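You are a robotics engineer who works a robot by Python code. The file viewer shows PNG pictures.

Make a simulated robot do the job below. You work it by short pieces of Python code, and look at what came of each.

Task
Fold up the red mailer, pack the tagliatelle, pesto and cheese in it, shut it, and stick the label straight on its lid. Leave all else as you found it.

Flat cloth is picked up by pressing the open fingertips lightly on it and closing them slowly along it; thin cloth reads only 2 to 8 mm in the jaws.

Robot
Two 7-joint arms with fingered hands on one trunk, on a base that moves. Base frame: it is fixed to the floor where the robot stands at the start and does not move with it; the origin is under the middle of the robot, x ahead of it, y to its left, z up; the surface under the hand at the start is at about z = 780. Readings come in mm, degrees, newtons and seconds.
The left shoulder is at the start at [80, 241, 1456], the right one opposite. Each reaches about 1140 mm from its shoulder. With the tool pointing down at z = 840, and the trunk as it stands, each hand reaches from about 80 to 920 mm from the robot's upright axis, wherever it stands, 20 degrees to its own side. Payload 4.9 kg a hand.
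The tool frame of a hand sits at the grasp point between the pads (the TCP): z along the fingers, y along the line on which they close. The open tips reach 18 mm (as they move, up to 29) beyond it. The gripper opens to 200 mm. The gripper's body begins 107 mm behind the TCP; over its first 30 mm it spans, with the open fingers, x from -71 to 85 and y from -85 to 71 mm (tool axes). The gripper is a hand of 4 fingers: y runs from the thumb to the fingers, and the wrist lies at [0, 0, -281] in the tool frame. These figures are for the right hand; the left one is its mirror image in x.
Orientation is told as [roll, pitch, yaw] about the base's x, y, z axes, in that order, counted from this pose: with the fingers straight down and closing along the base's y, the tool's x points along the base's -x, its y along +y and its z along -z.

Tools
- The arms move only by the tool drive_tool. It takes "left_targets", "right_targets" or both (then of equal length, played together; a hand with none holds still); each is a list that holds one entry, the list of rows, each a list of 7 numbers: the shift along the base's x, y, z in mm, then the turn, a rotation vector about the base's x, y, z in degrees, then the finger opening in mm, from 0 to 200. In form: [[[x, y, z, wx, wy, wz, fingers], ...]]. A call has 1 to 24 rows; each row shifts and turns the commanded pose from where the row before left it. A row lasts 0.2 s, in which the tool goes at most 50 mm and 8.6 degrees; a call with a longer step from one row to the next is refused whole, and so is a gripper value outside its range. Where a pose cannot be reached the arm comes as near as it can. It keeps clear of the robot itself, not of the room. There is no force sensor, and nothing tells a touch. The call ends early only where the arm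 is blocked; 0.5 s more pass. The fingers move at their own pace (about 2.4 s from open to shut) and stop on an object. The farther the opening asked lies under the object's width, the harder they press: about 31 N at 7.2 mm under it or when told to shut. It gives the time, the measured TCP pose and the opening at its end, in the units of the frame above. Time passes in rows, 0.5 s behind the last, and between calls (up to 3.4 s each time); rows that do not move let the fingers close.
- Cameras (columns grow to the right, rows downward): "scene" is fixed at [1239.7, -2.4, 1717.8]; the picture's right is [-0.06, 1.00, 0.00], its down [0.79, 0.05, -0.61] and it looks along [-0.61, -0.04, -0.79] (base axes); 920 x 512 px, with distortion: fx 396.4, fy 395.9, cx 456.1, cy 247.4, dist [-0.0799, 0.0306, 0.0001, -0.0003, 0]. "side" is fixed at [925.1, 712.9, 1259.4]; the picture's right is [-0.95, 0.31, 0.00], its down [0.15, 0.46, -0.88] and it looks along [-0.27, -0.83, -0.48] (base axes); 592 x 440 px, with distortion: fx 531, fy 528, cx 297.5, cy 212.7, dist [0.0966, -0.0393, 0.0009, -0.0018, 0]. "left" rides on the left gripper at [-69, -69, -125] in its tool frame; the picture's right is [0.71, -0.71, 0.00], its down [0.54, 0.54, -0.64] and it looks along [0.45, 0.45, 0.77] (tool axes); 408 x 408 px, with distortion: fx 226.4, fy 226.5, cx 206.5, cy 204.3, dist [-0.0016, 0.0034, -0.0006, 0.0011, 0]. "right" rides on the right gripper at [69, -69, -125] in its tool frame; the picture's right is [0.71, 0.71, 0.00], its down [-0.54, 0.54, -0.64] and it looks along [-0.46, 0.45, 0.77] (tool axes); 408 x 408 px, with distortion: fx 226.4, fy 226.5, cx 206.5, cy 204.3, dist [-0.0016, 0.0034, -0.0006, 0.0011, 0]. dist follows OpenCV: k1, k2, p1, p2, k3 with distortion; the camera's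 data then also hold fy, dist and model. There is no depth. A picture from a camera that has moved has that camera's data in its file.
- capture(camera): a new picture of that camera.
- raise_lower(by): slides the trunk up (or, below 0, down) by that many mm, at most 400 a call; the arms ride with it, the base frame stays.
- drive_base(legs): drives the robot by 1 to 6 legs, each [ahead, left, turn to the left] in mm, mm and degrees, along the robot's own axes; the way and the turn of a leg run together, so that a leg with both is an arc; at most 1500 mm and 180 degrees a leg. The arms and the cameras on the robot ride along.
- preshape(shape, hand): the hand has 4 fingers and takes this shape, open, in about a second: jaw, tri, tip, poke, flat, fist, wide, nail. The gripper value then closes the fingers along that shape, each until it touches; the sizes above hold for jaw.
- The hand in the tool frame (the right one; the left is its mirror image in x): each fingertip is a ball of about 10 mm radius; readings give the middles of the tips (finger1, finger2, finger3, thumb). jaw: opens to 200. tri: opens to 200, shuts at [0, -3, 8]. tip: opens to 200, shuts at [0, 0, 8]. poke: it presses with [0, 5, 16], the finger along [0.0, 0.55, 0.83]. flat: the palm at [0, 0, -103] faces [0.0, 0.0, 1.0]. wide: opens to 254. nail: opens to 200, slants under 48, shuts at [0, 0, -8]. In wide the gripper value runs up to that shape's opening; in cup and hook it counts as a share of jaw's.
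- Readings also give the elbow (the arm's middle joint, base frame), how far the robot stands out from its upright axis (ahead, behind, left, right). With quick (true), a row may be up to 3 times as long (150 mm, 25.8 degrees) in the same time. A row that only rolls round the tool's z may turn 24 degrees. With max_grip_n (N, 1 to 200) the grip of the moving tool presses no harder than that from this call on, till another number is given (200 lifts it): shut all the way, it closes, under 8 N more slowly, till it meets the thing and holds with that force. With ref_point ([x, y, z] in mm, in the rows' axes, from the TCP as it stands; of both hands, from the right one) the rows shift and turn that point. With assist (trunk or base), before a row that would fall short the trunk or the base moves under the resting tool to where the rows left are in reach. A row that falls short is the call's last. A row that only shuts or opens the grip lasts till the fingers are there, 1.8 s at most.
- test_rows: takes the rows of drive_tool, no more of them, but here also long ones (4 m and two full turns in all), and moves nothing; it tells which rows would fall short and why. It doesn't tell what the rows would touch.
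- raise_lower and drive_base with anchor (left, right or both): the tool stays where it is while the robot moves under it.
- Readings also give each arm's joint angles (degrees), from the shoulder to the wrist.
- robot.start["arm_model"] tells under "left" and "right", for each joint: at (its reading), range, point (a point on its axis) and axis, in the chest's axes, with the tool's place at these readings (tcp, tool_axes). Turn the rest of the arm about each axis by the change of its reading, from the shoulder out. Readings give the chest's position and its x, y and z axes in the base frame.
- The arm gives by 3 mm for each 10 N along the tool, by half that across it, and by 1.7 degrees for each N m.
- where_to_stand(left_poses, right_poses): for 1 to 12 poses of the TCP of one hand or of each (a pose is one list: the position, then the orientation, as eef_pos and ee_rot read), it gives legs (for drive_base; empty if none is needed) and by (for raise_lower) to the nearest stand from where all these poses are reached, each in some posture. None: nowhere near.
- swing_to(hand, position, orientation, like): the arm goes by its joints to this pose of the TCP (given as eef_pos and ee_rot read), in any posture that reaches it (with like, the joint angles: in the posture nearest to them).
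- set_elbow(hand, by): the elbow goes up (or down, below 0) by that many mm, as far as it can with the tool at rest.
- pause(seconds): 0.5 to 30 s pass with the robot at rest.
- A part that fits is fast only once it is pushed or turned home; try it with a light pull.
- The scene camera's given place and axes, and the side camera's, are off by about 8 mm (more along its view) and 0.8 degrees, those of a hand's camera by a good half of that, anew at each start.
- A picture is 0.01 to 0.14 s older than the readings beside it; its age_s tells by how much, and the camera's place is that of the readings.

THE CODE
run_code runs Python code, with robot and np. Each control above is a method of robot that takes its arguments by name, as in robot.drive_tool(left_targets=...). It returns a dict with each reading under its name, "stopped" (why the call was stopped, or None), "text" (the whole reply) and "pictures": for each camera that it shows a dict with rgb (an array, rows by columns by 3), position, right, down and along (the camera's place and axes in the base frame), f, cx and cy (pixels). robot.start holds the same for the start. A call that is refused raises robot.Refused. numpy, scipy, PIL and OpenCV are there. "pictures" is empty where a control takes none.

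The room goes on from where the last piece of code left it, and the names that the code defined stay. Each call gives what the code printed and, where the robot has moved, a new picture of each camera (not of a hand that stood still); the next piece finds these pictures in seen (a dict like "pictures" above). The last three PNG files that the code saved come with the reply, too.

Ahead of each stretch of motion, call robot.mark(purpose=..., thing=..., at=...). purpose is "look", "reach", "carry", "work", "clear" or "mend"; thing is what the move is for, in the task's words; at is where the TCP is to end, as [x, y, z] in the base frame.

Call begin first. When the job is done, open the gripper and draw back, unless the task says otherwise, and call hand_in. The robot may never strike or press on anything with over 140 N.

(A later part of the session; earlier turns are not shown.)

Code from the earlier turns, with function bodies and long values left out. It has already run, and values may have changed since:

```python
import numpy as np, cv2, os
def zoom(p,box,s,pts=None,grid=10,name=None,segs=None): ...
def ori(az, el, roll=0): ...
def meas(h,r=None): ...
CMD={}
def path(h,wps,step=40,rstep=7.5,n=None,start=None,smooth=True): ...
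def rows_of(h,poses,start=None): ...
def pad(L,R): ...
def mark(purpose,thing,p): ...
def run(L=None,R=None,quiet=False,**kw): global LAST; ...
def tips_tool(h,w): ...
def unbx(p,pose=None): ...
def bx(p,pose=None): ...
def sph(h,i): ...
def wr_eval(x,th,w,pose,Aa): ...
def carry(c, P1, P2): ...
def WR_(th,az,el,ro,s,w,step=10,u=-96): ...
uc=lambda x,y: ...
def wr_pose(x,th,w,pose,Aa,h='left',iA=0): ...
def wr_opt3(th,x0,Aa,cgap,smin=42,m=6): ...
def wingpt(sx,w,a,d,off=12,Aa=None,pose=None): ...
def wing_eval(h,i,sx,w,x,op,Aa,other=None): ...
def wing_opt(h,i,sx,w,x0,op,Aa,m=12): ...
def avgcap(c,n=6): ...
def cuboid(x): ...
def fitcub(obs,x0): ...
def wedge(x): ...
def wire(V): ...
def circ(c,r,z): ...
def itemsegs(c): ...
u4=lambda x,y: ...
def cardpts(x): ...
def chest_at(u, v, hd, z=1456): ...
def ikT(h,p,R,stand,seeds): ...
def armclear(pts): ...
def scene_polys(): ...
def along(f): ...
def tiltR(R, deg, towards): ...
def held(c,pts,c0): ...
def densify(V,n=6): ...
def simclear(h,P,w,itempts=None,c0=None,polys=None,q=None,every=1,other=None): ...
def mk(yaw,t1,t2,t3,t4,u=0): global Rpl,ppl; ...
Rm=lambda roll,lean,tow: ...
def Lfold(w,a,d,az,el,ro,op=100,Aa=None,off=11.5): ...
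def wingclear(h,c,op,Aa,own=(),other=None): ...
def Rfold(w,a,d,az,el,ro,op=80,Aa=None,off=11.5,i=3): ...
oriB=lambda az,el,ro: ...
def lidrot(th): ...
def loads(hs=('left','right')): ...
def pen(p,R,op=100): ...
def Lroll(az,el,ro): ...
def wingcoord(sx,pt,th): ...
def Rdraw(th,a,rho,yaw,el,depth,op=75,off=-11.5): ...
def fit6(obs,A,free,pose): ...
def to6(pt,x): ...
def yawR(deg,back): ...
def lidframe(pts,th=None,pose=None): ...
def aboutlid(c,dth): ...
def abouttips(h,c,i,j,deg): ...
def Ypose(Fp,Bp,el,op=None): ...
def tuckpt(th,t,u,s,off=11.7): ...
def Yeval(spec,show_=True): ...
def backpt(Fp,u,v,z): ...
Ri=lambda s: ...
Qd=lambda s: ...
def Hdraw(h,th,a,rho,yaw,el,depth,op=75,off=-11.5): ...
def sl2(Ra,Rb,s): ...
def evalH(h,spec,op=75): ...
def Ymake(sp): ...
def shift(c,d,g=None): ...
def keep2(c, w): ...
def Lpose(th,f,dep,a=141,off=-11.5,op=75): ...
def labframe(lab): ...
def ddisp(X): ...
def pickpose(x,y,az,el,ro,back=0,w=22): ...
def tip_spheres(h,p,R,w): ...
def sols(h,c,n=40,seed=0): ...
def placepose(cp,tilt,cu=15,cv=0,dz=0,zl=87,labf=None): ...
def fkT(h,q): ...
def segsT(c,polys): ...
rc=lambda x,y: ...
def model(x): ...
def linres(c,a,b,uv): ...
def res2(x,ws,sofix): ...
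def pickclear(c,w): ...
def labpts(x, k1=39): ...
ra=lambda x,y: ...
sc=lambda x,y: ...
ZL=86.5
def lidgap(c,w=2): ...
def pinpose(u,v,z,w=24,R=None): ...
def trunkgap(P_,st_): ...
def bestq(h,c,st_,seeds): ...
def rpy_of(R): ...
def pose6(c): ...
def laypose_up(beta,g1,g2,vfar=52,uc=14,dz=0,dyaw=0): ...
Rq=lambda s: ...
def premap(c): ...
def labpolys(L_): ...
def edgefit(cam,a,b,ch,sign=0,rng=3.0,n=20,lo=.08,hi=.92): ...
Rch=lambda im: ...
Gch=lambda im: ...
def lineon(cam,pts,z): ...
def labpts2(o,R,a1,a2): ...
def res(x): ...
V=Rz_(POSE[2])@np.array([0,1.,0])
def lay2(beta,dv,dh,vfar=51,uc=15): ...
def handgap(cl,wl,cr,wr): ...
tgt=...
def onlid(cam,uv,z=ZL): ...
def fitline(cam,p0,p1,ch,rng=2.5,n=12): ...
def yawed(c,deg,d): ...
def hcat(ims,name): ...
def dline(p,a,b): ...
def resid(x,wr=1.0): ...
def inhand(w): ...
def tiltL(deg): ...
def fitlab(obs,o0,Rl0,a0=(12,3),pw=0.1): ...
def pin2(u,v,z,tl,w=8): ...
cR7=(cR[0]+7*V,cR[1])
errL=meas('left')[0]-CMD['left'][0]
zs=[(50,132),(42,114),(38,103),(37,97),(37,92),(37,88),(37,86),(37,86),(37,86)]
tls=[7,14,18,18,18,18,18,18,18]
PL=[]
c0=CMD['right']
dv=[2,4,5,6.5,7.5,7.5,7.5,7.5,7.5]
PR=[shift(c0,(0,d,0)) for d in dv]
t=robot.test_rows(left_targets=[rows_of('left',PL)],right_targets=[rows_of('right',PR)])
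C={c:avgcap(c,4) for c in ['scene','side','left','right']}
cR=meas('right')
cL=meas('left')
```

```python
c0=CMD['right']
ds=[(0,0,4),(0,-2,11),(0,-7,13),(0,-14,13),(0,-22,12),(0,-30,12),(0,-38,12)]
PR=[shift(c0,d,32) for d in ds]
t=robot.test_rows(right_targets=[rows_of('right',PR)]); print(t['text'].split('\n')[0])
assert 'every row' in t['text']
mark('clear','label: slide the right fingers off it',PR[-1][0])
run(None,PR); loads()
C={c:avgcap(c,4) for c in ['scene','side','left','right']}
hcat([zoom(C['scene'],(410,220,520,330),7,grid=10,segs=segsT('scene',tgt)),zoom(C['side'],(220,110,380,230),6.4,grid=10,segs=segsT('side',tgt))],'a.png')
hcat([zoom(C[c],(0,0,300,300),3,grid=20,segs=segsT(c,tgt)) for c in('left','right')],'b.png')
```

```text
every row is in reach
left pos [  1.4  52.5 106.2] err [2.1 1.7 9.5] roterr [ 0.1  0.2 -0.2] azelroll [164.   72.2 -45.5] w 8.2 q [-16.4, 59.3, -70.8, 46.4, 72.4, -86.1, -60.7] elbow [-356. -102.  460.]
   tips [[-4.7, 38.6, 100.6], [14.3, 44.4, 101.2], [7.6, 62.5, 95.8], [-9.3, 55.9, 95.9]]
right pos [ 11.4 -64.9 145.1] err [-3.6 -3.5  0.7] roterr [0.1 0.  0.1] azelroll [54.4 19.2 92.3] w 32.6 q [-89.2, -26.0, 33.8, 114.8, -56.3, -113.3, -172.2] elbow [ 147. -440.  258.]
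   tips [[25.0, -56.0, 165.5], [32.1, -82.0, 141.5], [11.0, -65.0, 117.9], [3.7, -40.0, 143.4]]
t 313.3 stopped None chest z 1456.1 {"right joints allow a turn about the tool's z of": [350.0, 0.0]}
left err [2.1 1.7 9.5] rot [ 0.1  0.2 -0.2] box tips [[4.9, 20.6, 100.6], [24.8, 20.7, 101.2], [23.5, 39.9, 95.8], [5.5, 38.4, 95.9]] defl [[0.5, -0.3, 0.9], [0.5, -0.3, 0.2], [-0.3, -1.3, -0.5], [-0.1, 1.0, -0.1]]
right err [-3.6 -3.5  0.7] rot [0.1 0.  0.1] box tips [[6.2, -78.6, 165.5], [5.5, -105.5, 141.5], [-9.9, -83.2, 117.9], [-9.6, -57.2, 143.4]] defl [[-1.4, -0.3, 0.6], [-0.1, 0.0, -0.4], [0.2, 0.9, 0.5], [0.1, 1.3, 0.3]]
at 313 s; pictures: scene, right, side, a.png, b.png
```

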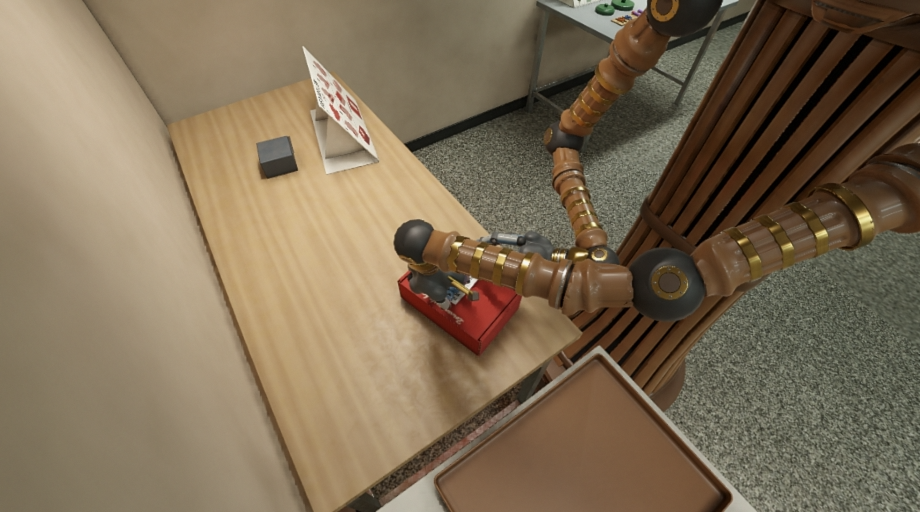

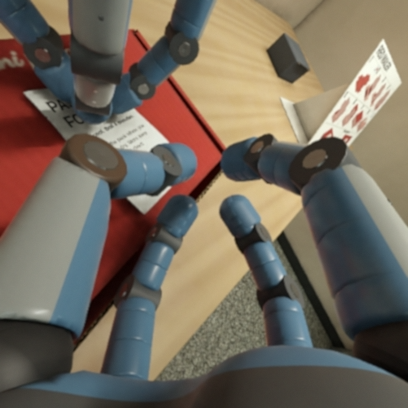

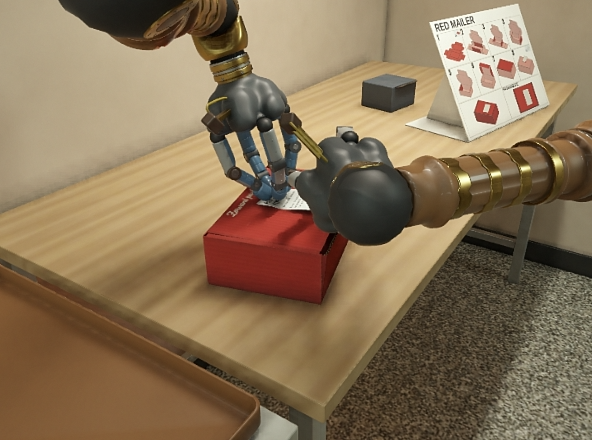

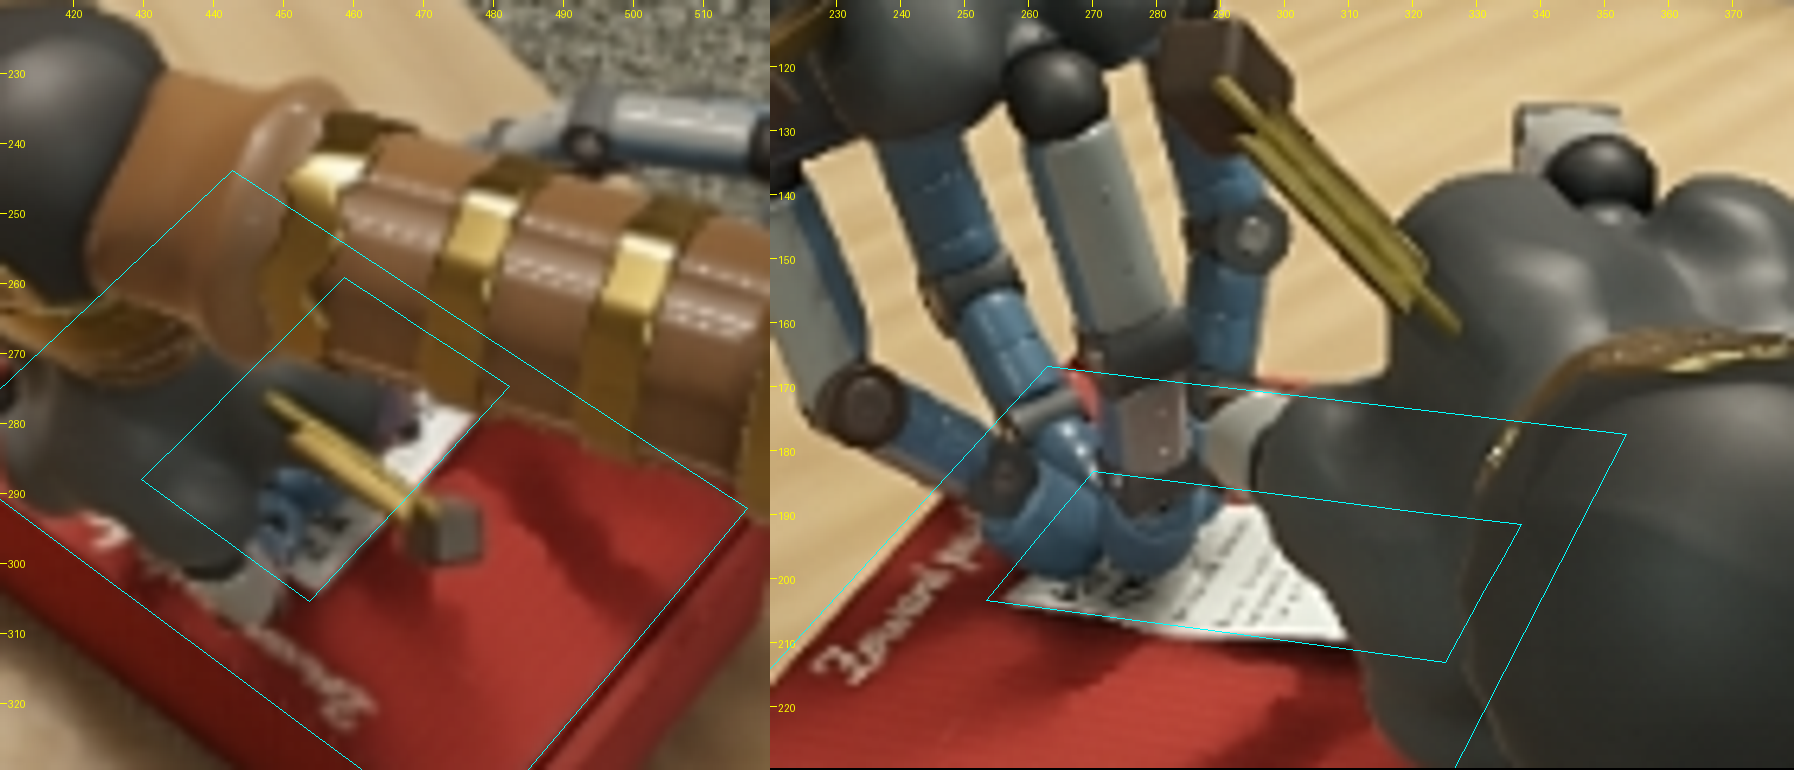

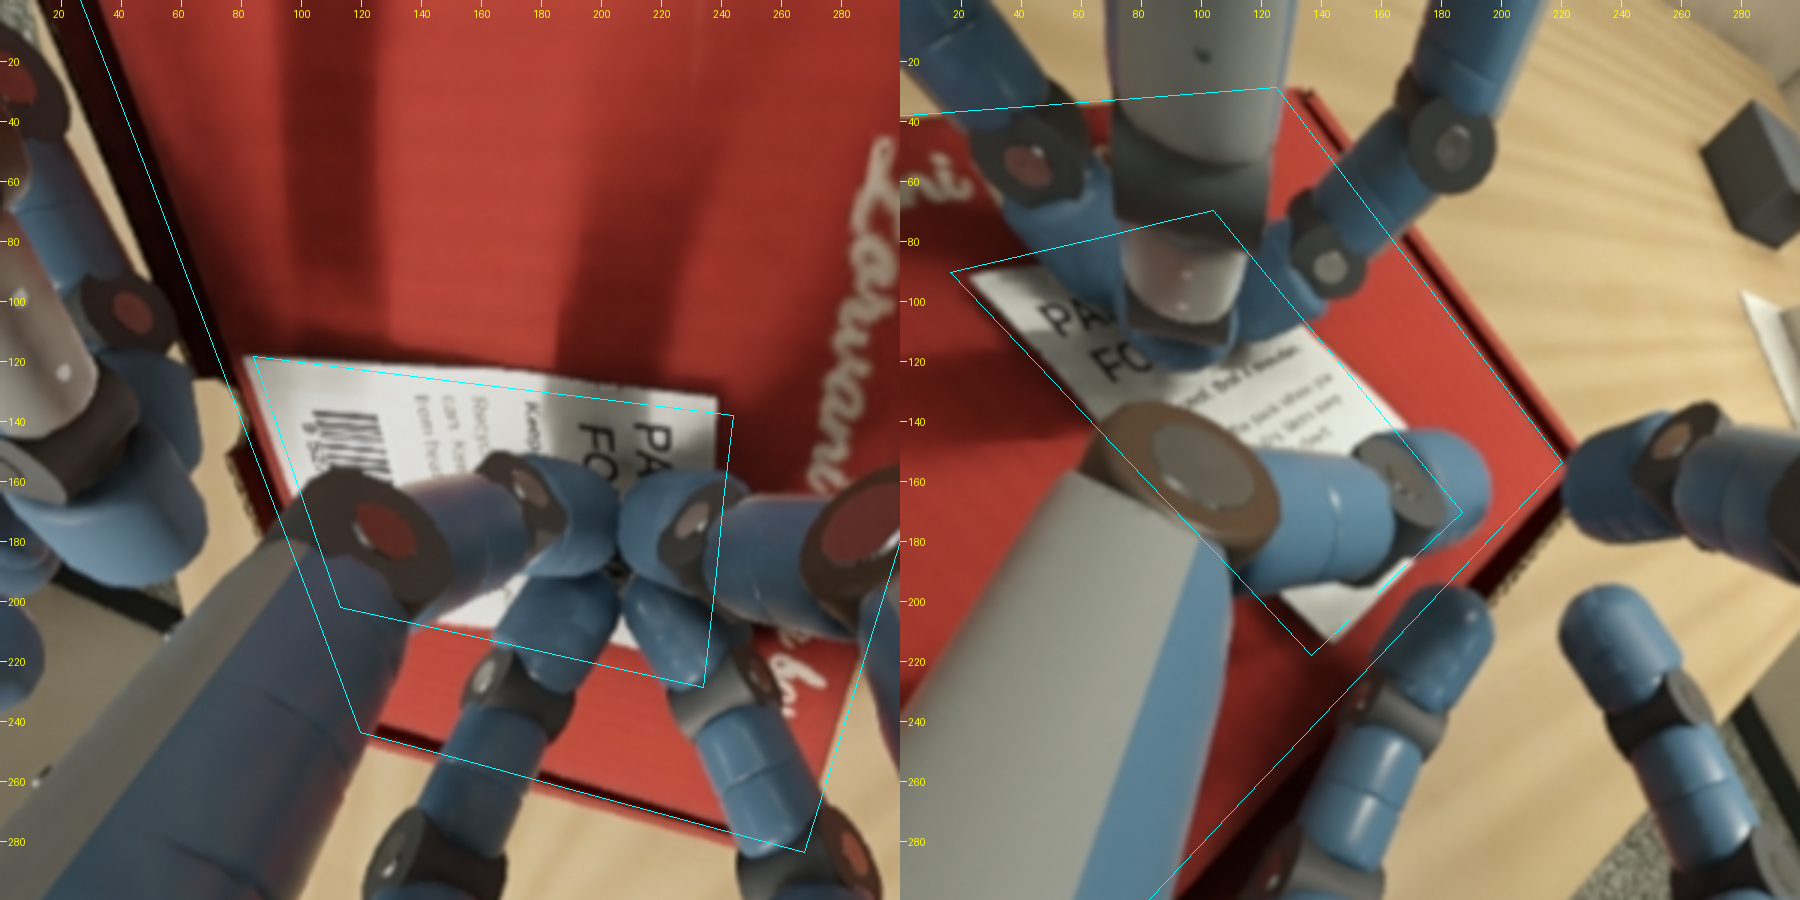

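```python
print('near edge',fitline('left',(182,124),(235,131.5),Gch))
print('far edge',fitline('left',(238.7,135),(238,158),Gch,n=8))
print('corners',onlid('left',(238.7,131.7)).round(1),onlid('left',(81,118),ZL+4).round(1))
c0=CMD['right']
endR=(np.array([290.,-190,265]),ori(25,24,120),60)
w1=shift(c0,(25,-28,22))
PR=path('right',[(w1[0],sl2(c0[1],endR[1],.12),32,22),(endR[0],endR[1],60,42)])
def pin4(u,v,z,tl,w=8):
    R=tiltL(tl); return (bx((u,v,z))-8*R[:,2]-errL*[1,1,0],R,w)
c=CMD['left']; print(unbx(c[0]+8*c[1][:,2]).round(1))
seq=[(27,97,18),(26,108,15),(12,114,9),(-4,109,3),(-10,100,0),(-10,93.5,0),(-10,88,0),(-10,88,0),(-10,88,0),
     (-10,99,0),(-19,109,0),(-40,108,0),(-48,100,0),(-48,93.5,0),(-48,88,0),(-48,88,0)]
PL=[pin4(13,v,z,tl) for v,z,tl in seq]
PL,PR=pad(PL,PR)
print([(handgap(l,8,r,r[2])[0],lidgap(r,r[2])) for l,r in zip(PL,PR)])
t=robot.test_rows(left_targets=[rows_of('left',PL)],right_targets=[rows_of('right',PR)]); print(t['text'].split('\n')[0])
```

```text
near edge (np.float64(-0.9), [-27.5, 28.2], 0.12)
far edge (np.float64(2.95), [-19.0, 47.8], 0.06)
corners [-27.6  47.5  86.5] [-25.7 -64.   90.5]
[12.3 28.7 89.1]
[(44, np.float64(18.7)), (52, np.float64(33.1)), (38, np.float64(40.0)), (29, np.float64(60.2)), (27, np.float64(82.1)), (53, np.float64(105.0)), (89, np.float64(130.3)), (131, np.float64(157.8)), (177, np.float64(190.5)), (223, np.float64(229.8)), (213, np.float64(229.8)), (197, np.float64(229.8)), (193, np.float64(229.8)), (195, np.float64(229.8)), (195, np.float64(229.8)), (195, np.float64(229.8))]
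right hand would fall short: row 10 (row 10: joint 2, 7 at its end (1 is at the shoulder); short by 26.0 mm and 2.0 degrees; another posture of the arm reaches the last pose; with assist the robot looks for a place from which the rows are in reach)
at 313 s; pictures: scene, side
```

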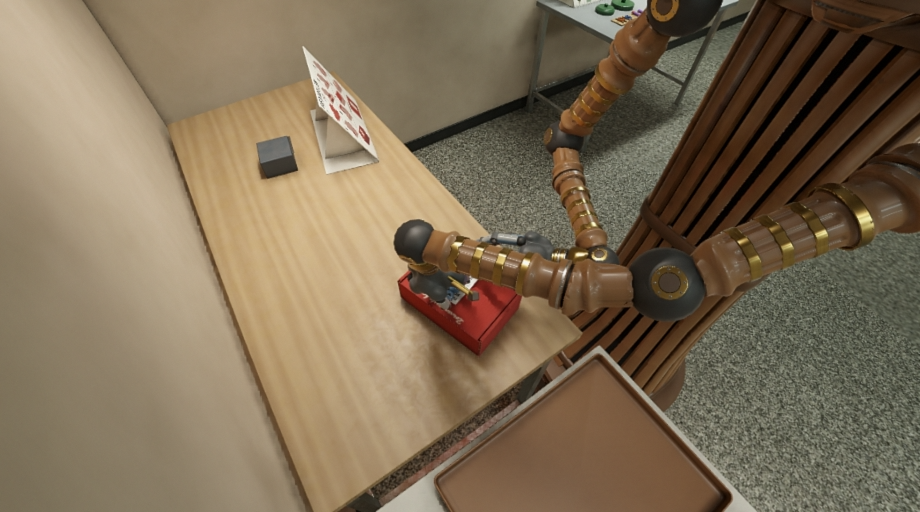

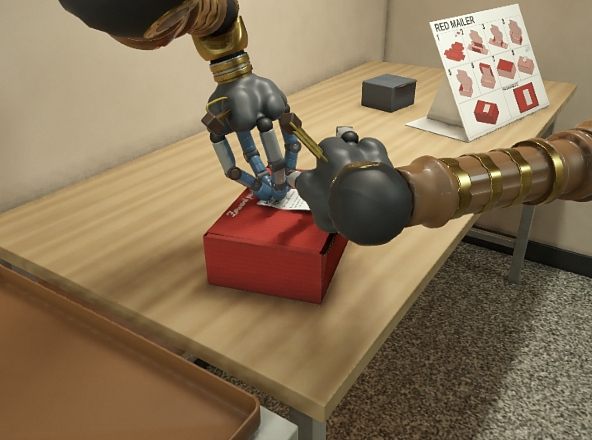

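```python
print('L: lid right edge',fitline('left',(126,242),(158,252),Rch,rng=2),fitline('left',(184,258),(215,267),Rch,rng=2))
print('L: label right edge',fitline('left',(147,207),(163,210),Gch,n=8))
print('L: label near edge',fitline('left',(135,122),(235,131.5),Gch,n=20))
print('R: label right',fitline('right',(136,111),(166,141),Gch))
print('R: label left',fitline('right',(26,93),(60,131),Gch))
print('R: label far',fitline('right',(26,90.5),(42,88),Gch,n=8))
print('R: lid right',fitline('right',(135,37),(162,70),Rch,rng=2),fitline('right',(188,104),(216,141),Rch,rng=2))
zoom(C['right'],(0,0,260,240),5,name='a.png',grid=10)
for e in[(np.array([250.,-110,240]),ori(25,22,122),60),(np.array([270.,-130,250]),ori(28,24,125),60)]:
    PR=path('right',[(w1[0],sl2(c0[1],e[1],.12),32,22),(e[0],e[1],60,42)]); PLx,PR=pad(PL,PR)
    print([handgap(l,8,r,r[2])[0] for l,r in zip(PLx,PR)])
    t=robot.test_rows(left_targets=[rows_of('left',PLx)],right_targets=[rows_of('right',PR)]); print(t['text'].split('\n')[0])
```

```text
L: lid right edge (np.float64(-2.7), [109.2, -56.4], 0.08) (np.float64(-2.42), [112.4, 19.1], 0.1)
L: label right edge (np.float64(8.84), [50.1, -20.9], 0.11)
L: label near edge (np.float64(0.45), [-27.4, 12.1], 0.36)
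R: label right (np.float64(11.3), [56.5, -11.0], 0.16)
R: label left (np.float64(-0.91), [-21.7, 31.9], 0.12)
R: label far (np.float64(-6.67), [-13.3, 49.0], 0.05)
R: lid right (np.float64(6.16), [125.2, 56.8], 0.93) (np.float64(-0.35), [128.0, -36.7], 0.08)
[44, 51, 32, 21, 11, 30, 62, 101, 143, 139, 129, 114, 111, 114, 116, 116]
every row is in reach
[44, 52, 35, 21, 18, 44, 83, 126, 173, 169, 159, 144, 142, 144, 147, 147]
every row is in reach
at 313 s; pictures: scene, side, a.png
```

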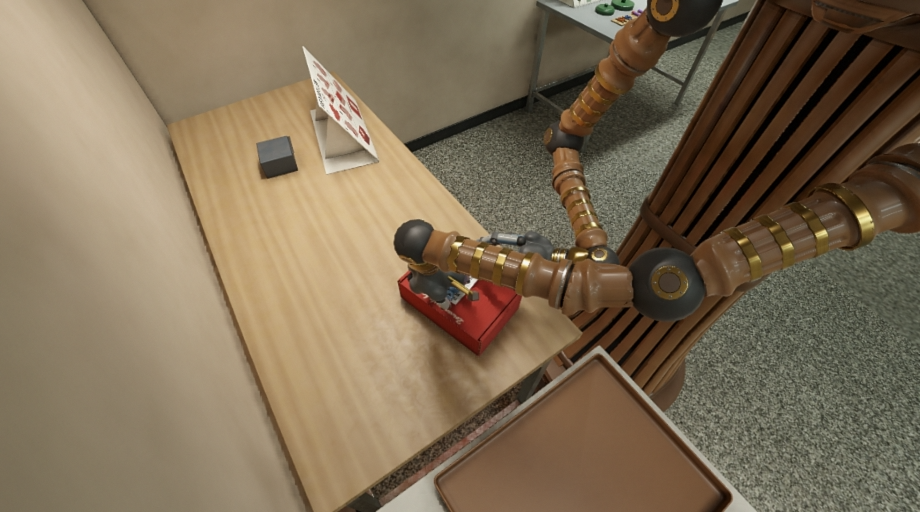

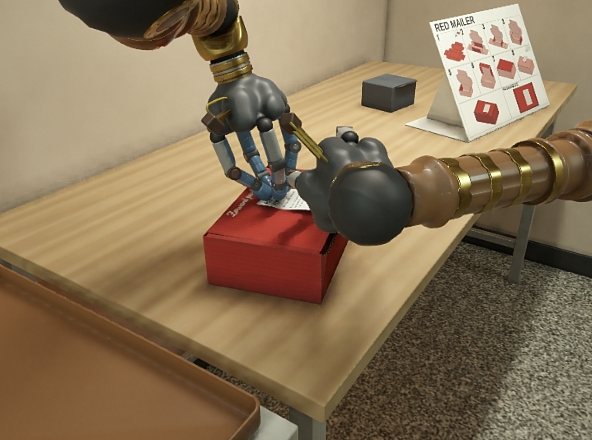

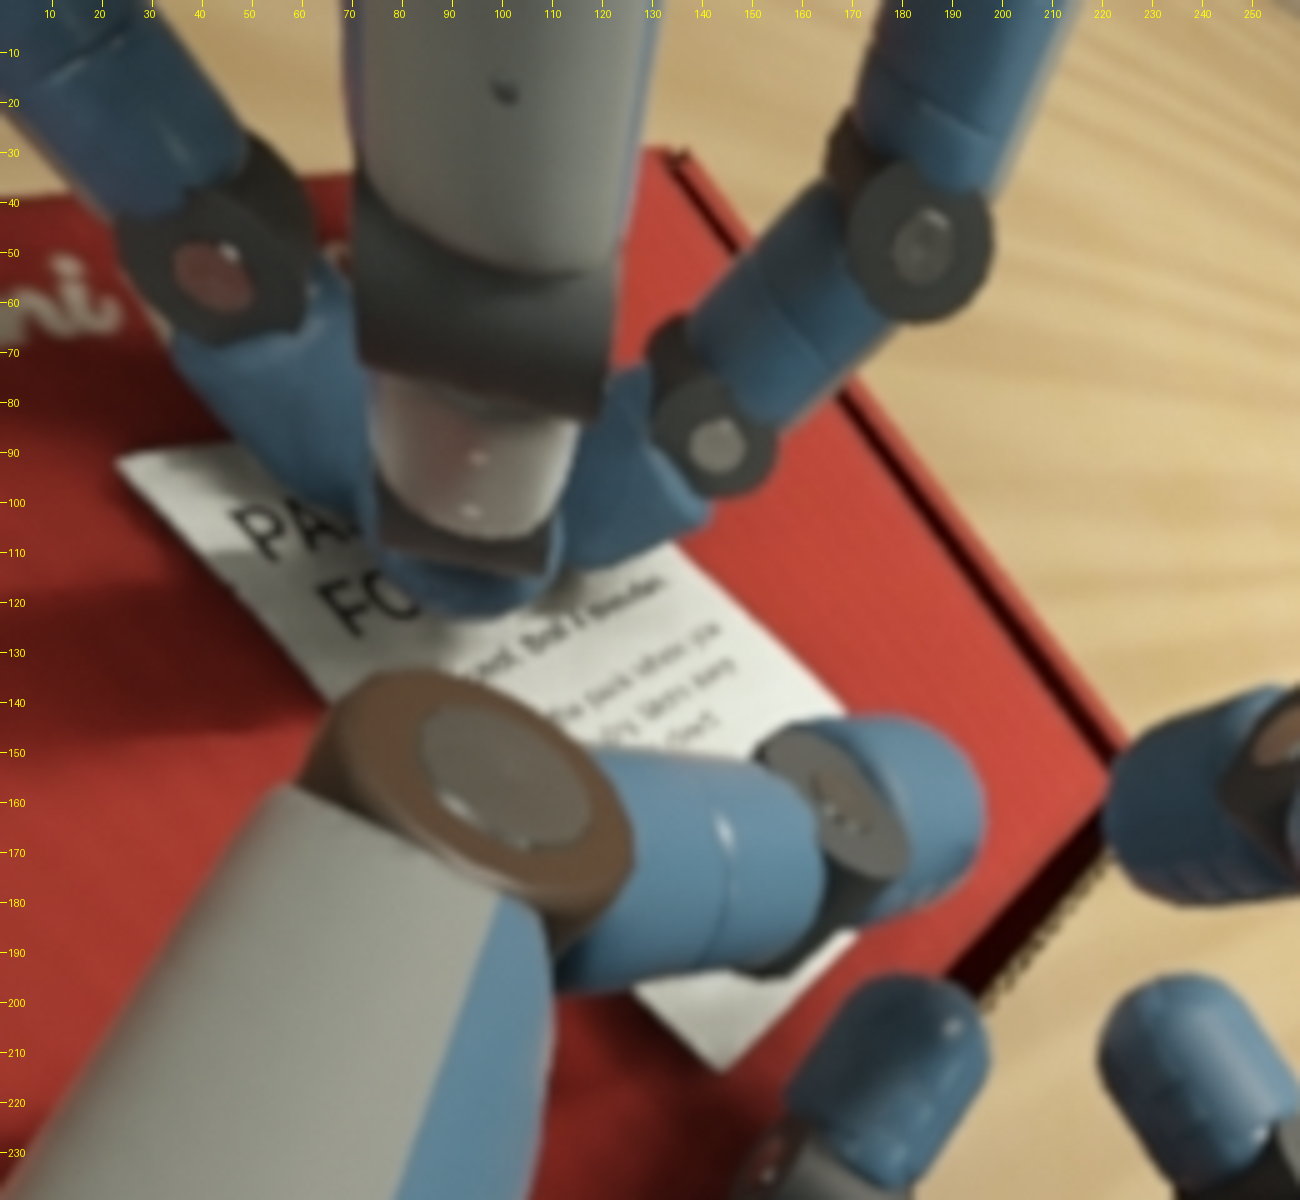

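```python
print({k:unbx(v).round(0).tolist() for k,v in tgt.items()})
for uv in[(140,246),(140,248.5),(200,262.5),(200,265)]: print(uv,onlid('left',uv).round(1))
zoom(C['left'],(100,190,300,300),7,name='a.png',grid=10,segs=segsT('left',tgt))
zoom(C['side'],(190,150,380,320),7,name='b.png',grid=10,segs=segsT('side',tgt))
```

```text
{'t': [[-24.0, -66.0, 86.0], [54.0, -66.0, 86.0], [54.0, 51.0, 86.0], [-24.0, 51.0, 86.0]], 'lid': [[-121.0, 89.0, 84.0], [-121.0, -79.0, 84.0], [121.0, -79.0, 84.0], [121.0, 89.0, 84.0]]}
(140, 246) [112.  -49.4  86.5]
(140, 248.5) [116.6 -50.4  86.5]
(200, 262.5) [112.8  19.8  86.5]
(200, 265) [117.1  19.7  86.5]
at 313 s; pictures: a.png, b.png
```

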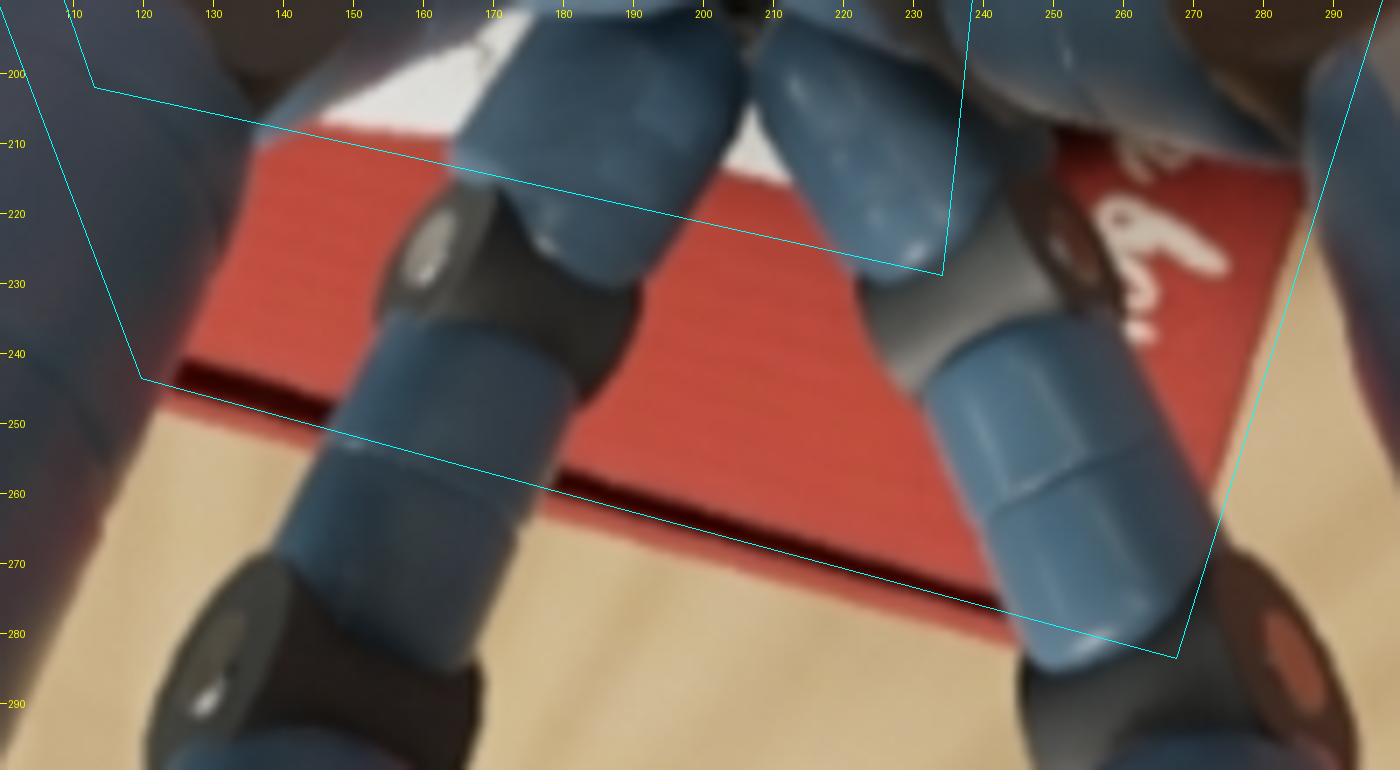

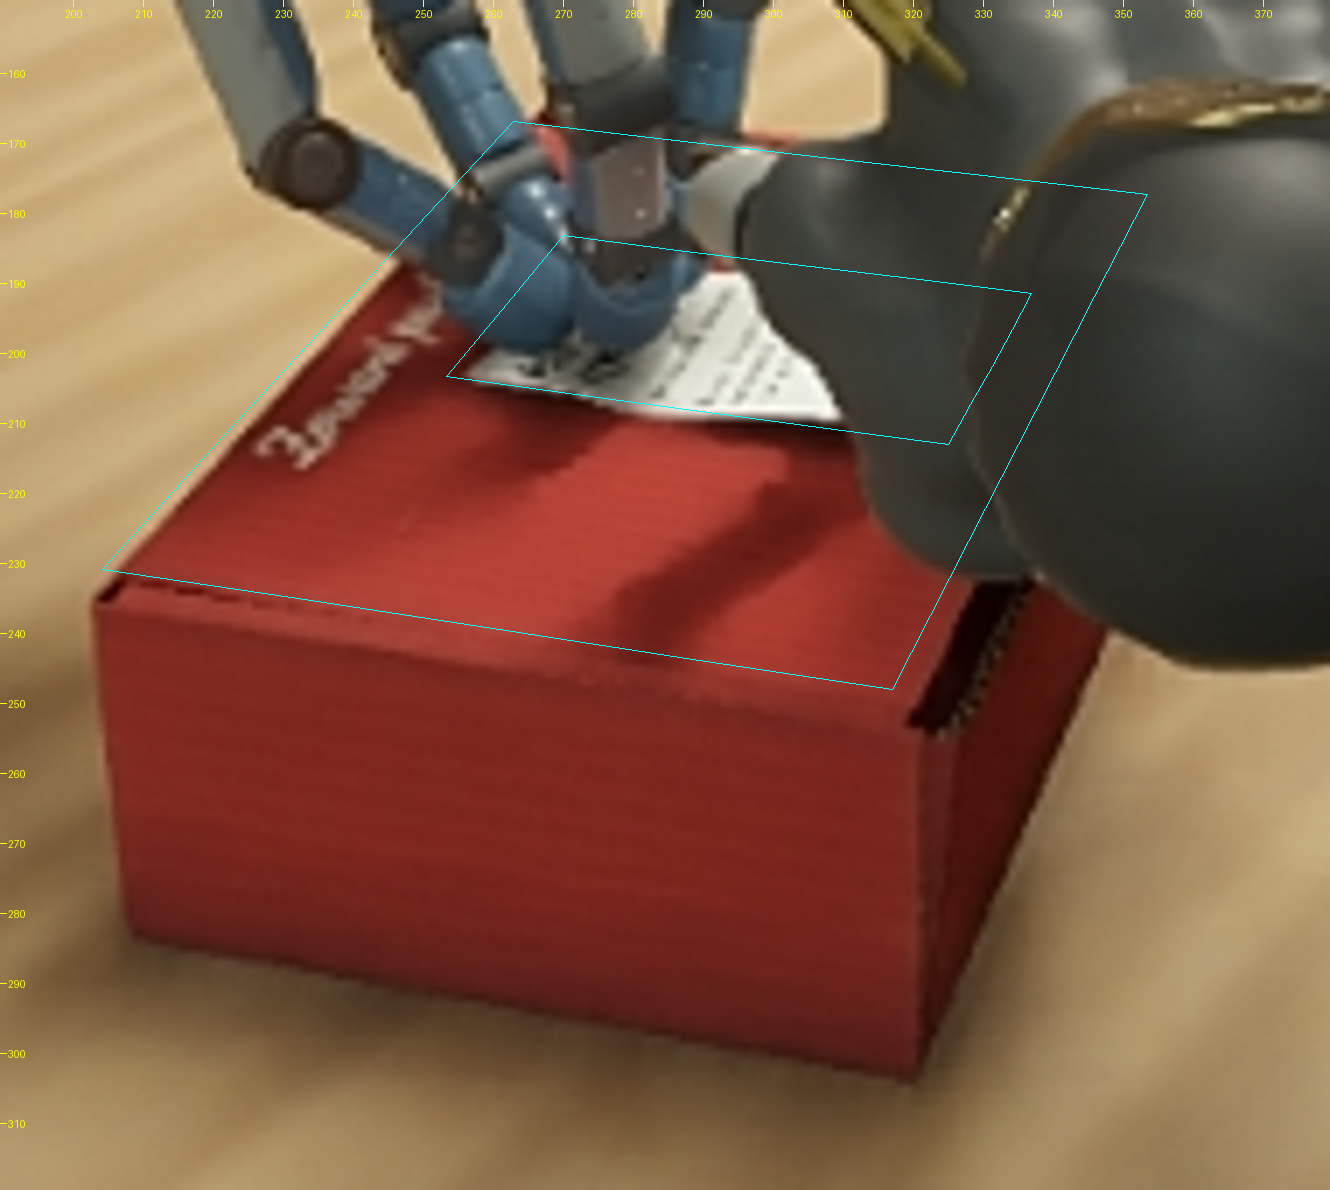

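```python
e=(np.array([270.,-130,250]),ori(28,24,125),60)
w1=shift(c0,(28,-38,22))
PR=path('right',[(w1[0],sl2(c0[1],e[1],.12),32,27),(e[0],e[1],60,42)]); PLx,PR=pad(PL,PR)
g=[handgap(l,8,r,r[2])[0] for l,r in zip(PLx,PR)]; print(g)
t=robot.test_rows(left_targets=[rows_of('left',PLx)],right_targets=[rows_of('right',PR)]); print(t['text'].split('\n')[0])
assert 'every row' in t['text'] and min(g)>20
mark('work','label: press its middle and near end onto the lid',PLx[-1][0])
run(PLx,PR); loads(('left',))
C={c:avgcap(c,4) for c in ['scene','side','left']}
hcat([zoom(C['scene'],(390,240,530,360),6.4,grid=10),zoom(C['side'],(190,130,380,320),4,grid=10)],'a.png')
zoom(C['left'],(0,0,408,408),3,grid=20,name='b.png')
```

```text
[50, 61, 45, 30, 30, 55, 91, 131, 173, 169, 159, 144, 142, 144, 147, 147]
every row is in reach
left pos [ 22.9 -22.7 101.7] err [0.2 0.9 5.7] roterr [ 0.3 -0.1 -0.1] azelroll [28.4 89.7 90. ] w 9.0 q [-12.5, 56.4, -82.5, 72.6, 55.4, -86.3, -34.9] elbow [-380. -105.  434.]
   tips [[16.2, -34.4, 92.7], [35.2, -28.7, 93.5], [28.9, -11.0, 92.6], [11.5, -16.6, 93.8]]
right pos [ 266.2 -132.1  251.8] err [-3.8 -2.1  1.8] roterr [-0.1  0.  -0.2] azelroll [ 28.2  24.1 125. ] w 61.5 q [-40.9, -66.5, 35.1, 141.4, -33.5, -48.4, -154.7] elbow [ 261. -744.  466.]
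   tips [[296.6, -124.2, 278.3], [294.6, -149.3, 227.5], [243.1, -126.9, 218.4], [244.9, -102.1, 268.9]]
t 317.2 stopped None chest z 1456.2 {"left joints allow a turn about the tool's z of": [140.0, -230.0], "right joints allow a turn about the tool's z of": [150.0, -10.0]}
left err [0.2 0.9 5.7] rot [ 0.3 -0.1 -0.1] box tips [[4.0, -55.4, 92.7], [23.8, -55.4, 93.5], [22.8, -36.6, 92.6], [4.5, -36.9, 93.8]] defl [[0.5, -0.3, 0.9], [0.5, -0.3, 0.2], [-0.9, -0.3, 1.2], [-0.1, 1.0, -0.1]]
at 317 s; pictures: scene, right, left, side, a.png, b.png
```

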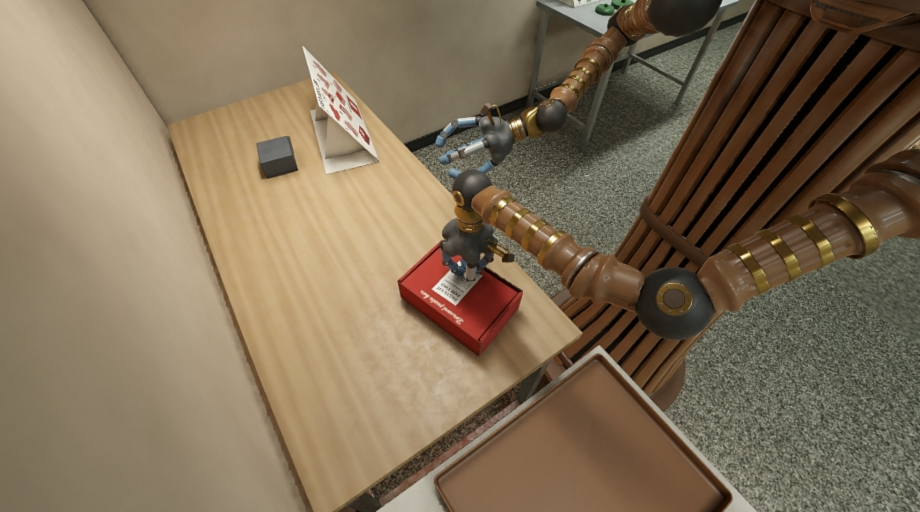

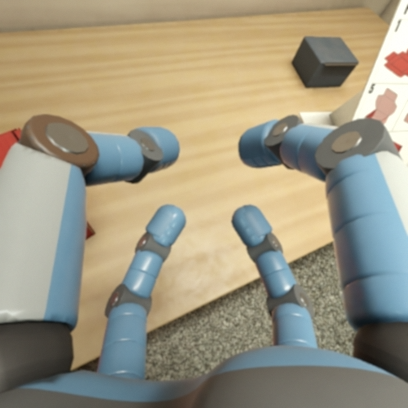

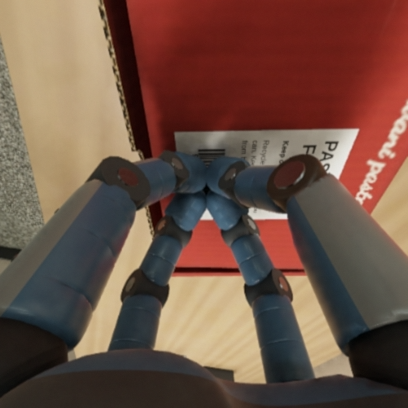

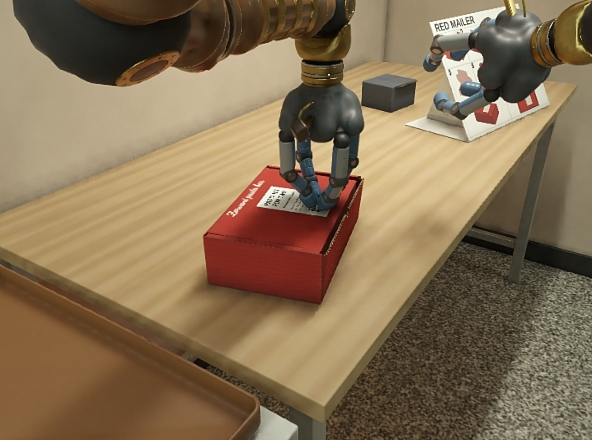

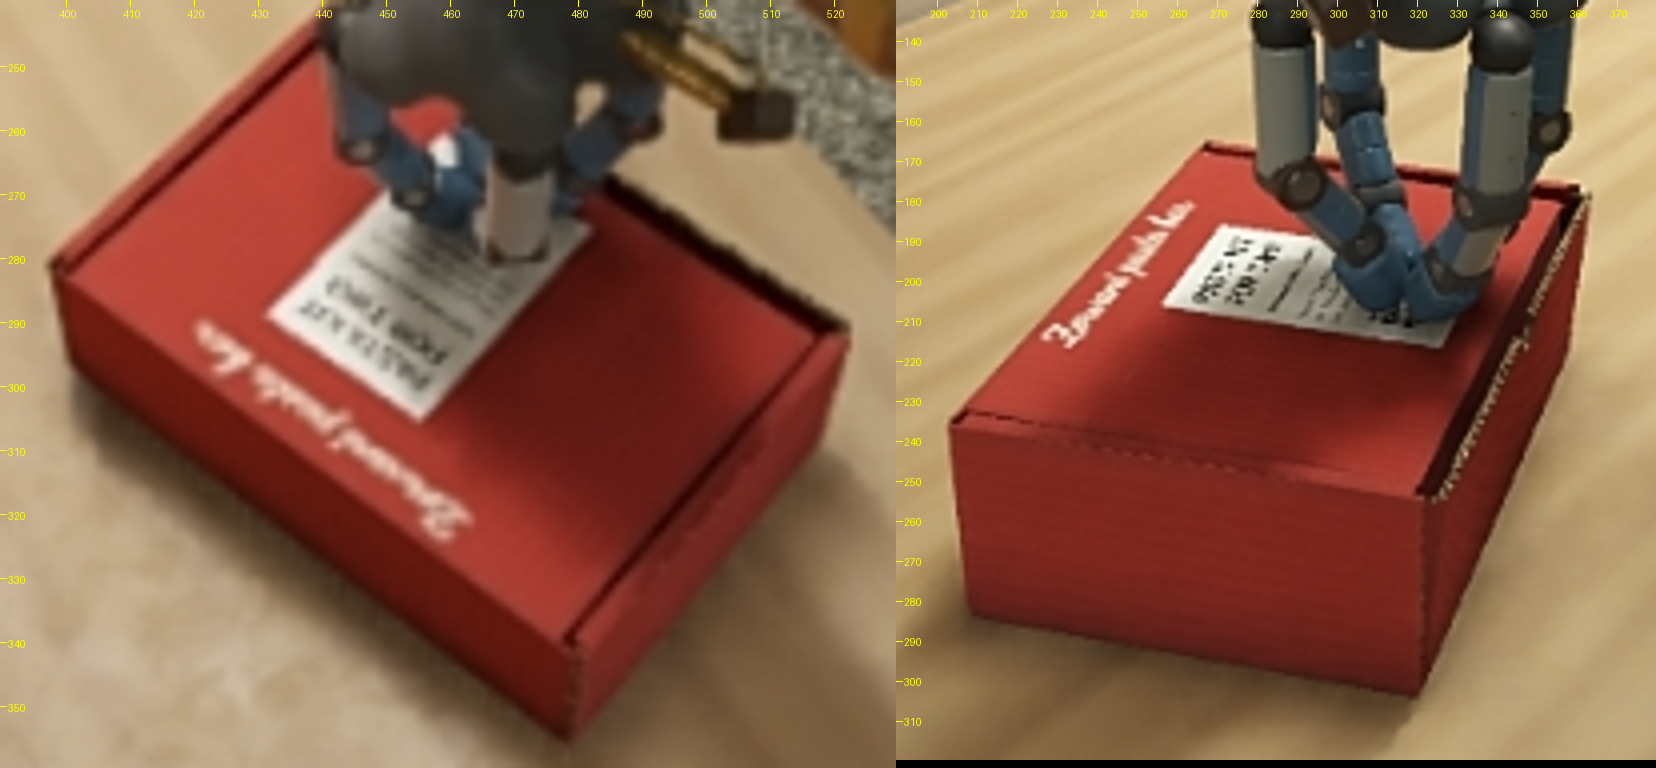

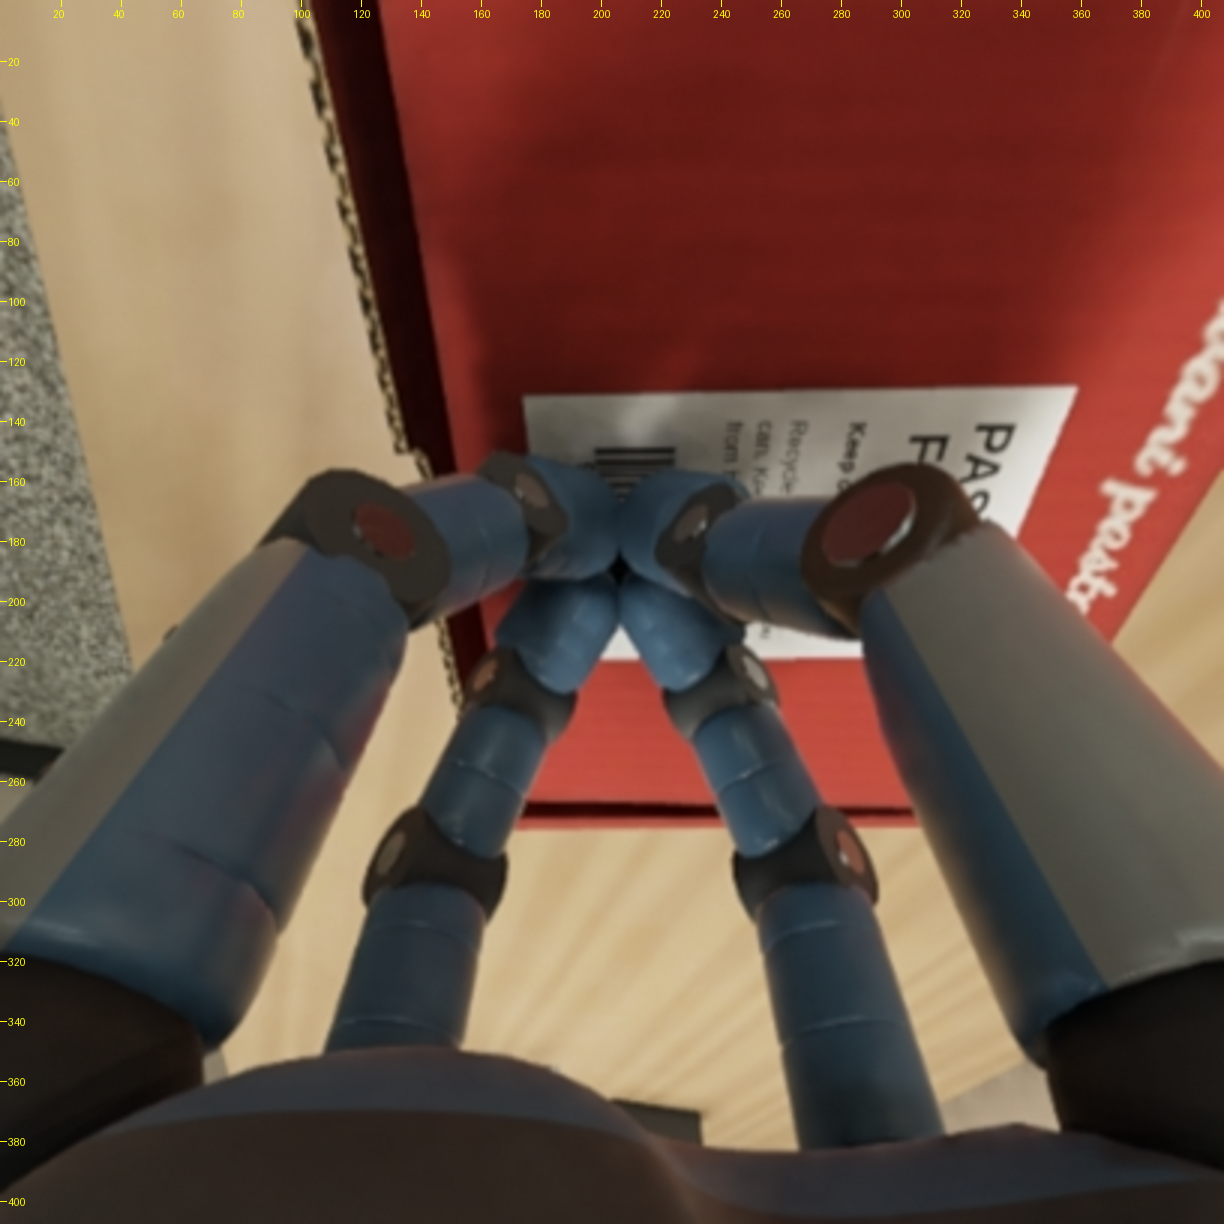

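```python
c=CMD['left']
up=shift(c,(0,0,35))
endL=bx((-95,-45,270))
PL=path('left',[(up[0],c[1],8,16),(endL,c[1],70,40)])
t=robot.test_rows(left_targets=[rows_of('left',PL)]); print(t['text'].split('\n')[0]); assert 'every row' in t['text']
mark('clear','label: let go and draw back',endL)
run(PL,None)
C={c:avgcap(c,6) for c in ['scene','side','left','right']}
hcat([zoom(C['scene'],(390,235,530,360),6.4,grid=10),zoom(C['side'],(190,150,380,320),4.7,grid=10)],'a.png')
zoom(C['left'],(0,0,408,408),3,grid=20,name='b.png')
```

```text
every row is in reach
left pos [-86.4 -50.8 274.3] err [-4.9  2.1  4.3] roterr [ 0.1 -0.  -0.1] azelroll [28.4 89.9 90. ] w 69.1 q [5.0, 65.2, -84.3, 104.0, 66.7, -100.7, -23.4] elbow [-501.  -57.  492.]
   tips [[-107.6, -90.8, 266.1], [-47.2, -72.6, 266.5], [-65.2, -11.4, 266.9], [-126.0, -29.3, 266.8]]
right pos [ 266.2 -131.7  251.9] err [-3.8 -1.7  1.9] roterr [-0.1  0.  -0.2] azelroll [ 28.2  24.1 125. ] w 61.5 q [-40.7, -66.4, 35.0, 141.2, -33.7, -48.2, -154.6] elbow [ 259. -746.  467.]
   tips [[296.6, -123.8, 278.4], [294.7, -148.9, 227.6], [243.1, -126.6, 218.5], [244.9, -101.7, 269.0]]
t 320.1 stopped None chest z 1457.2 {"left joints allow a turn about the tool's z of": [150.0, -200.0]}
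at 320 s; pictures: scene, left, side, a.png, b.png
```

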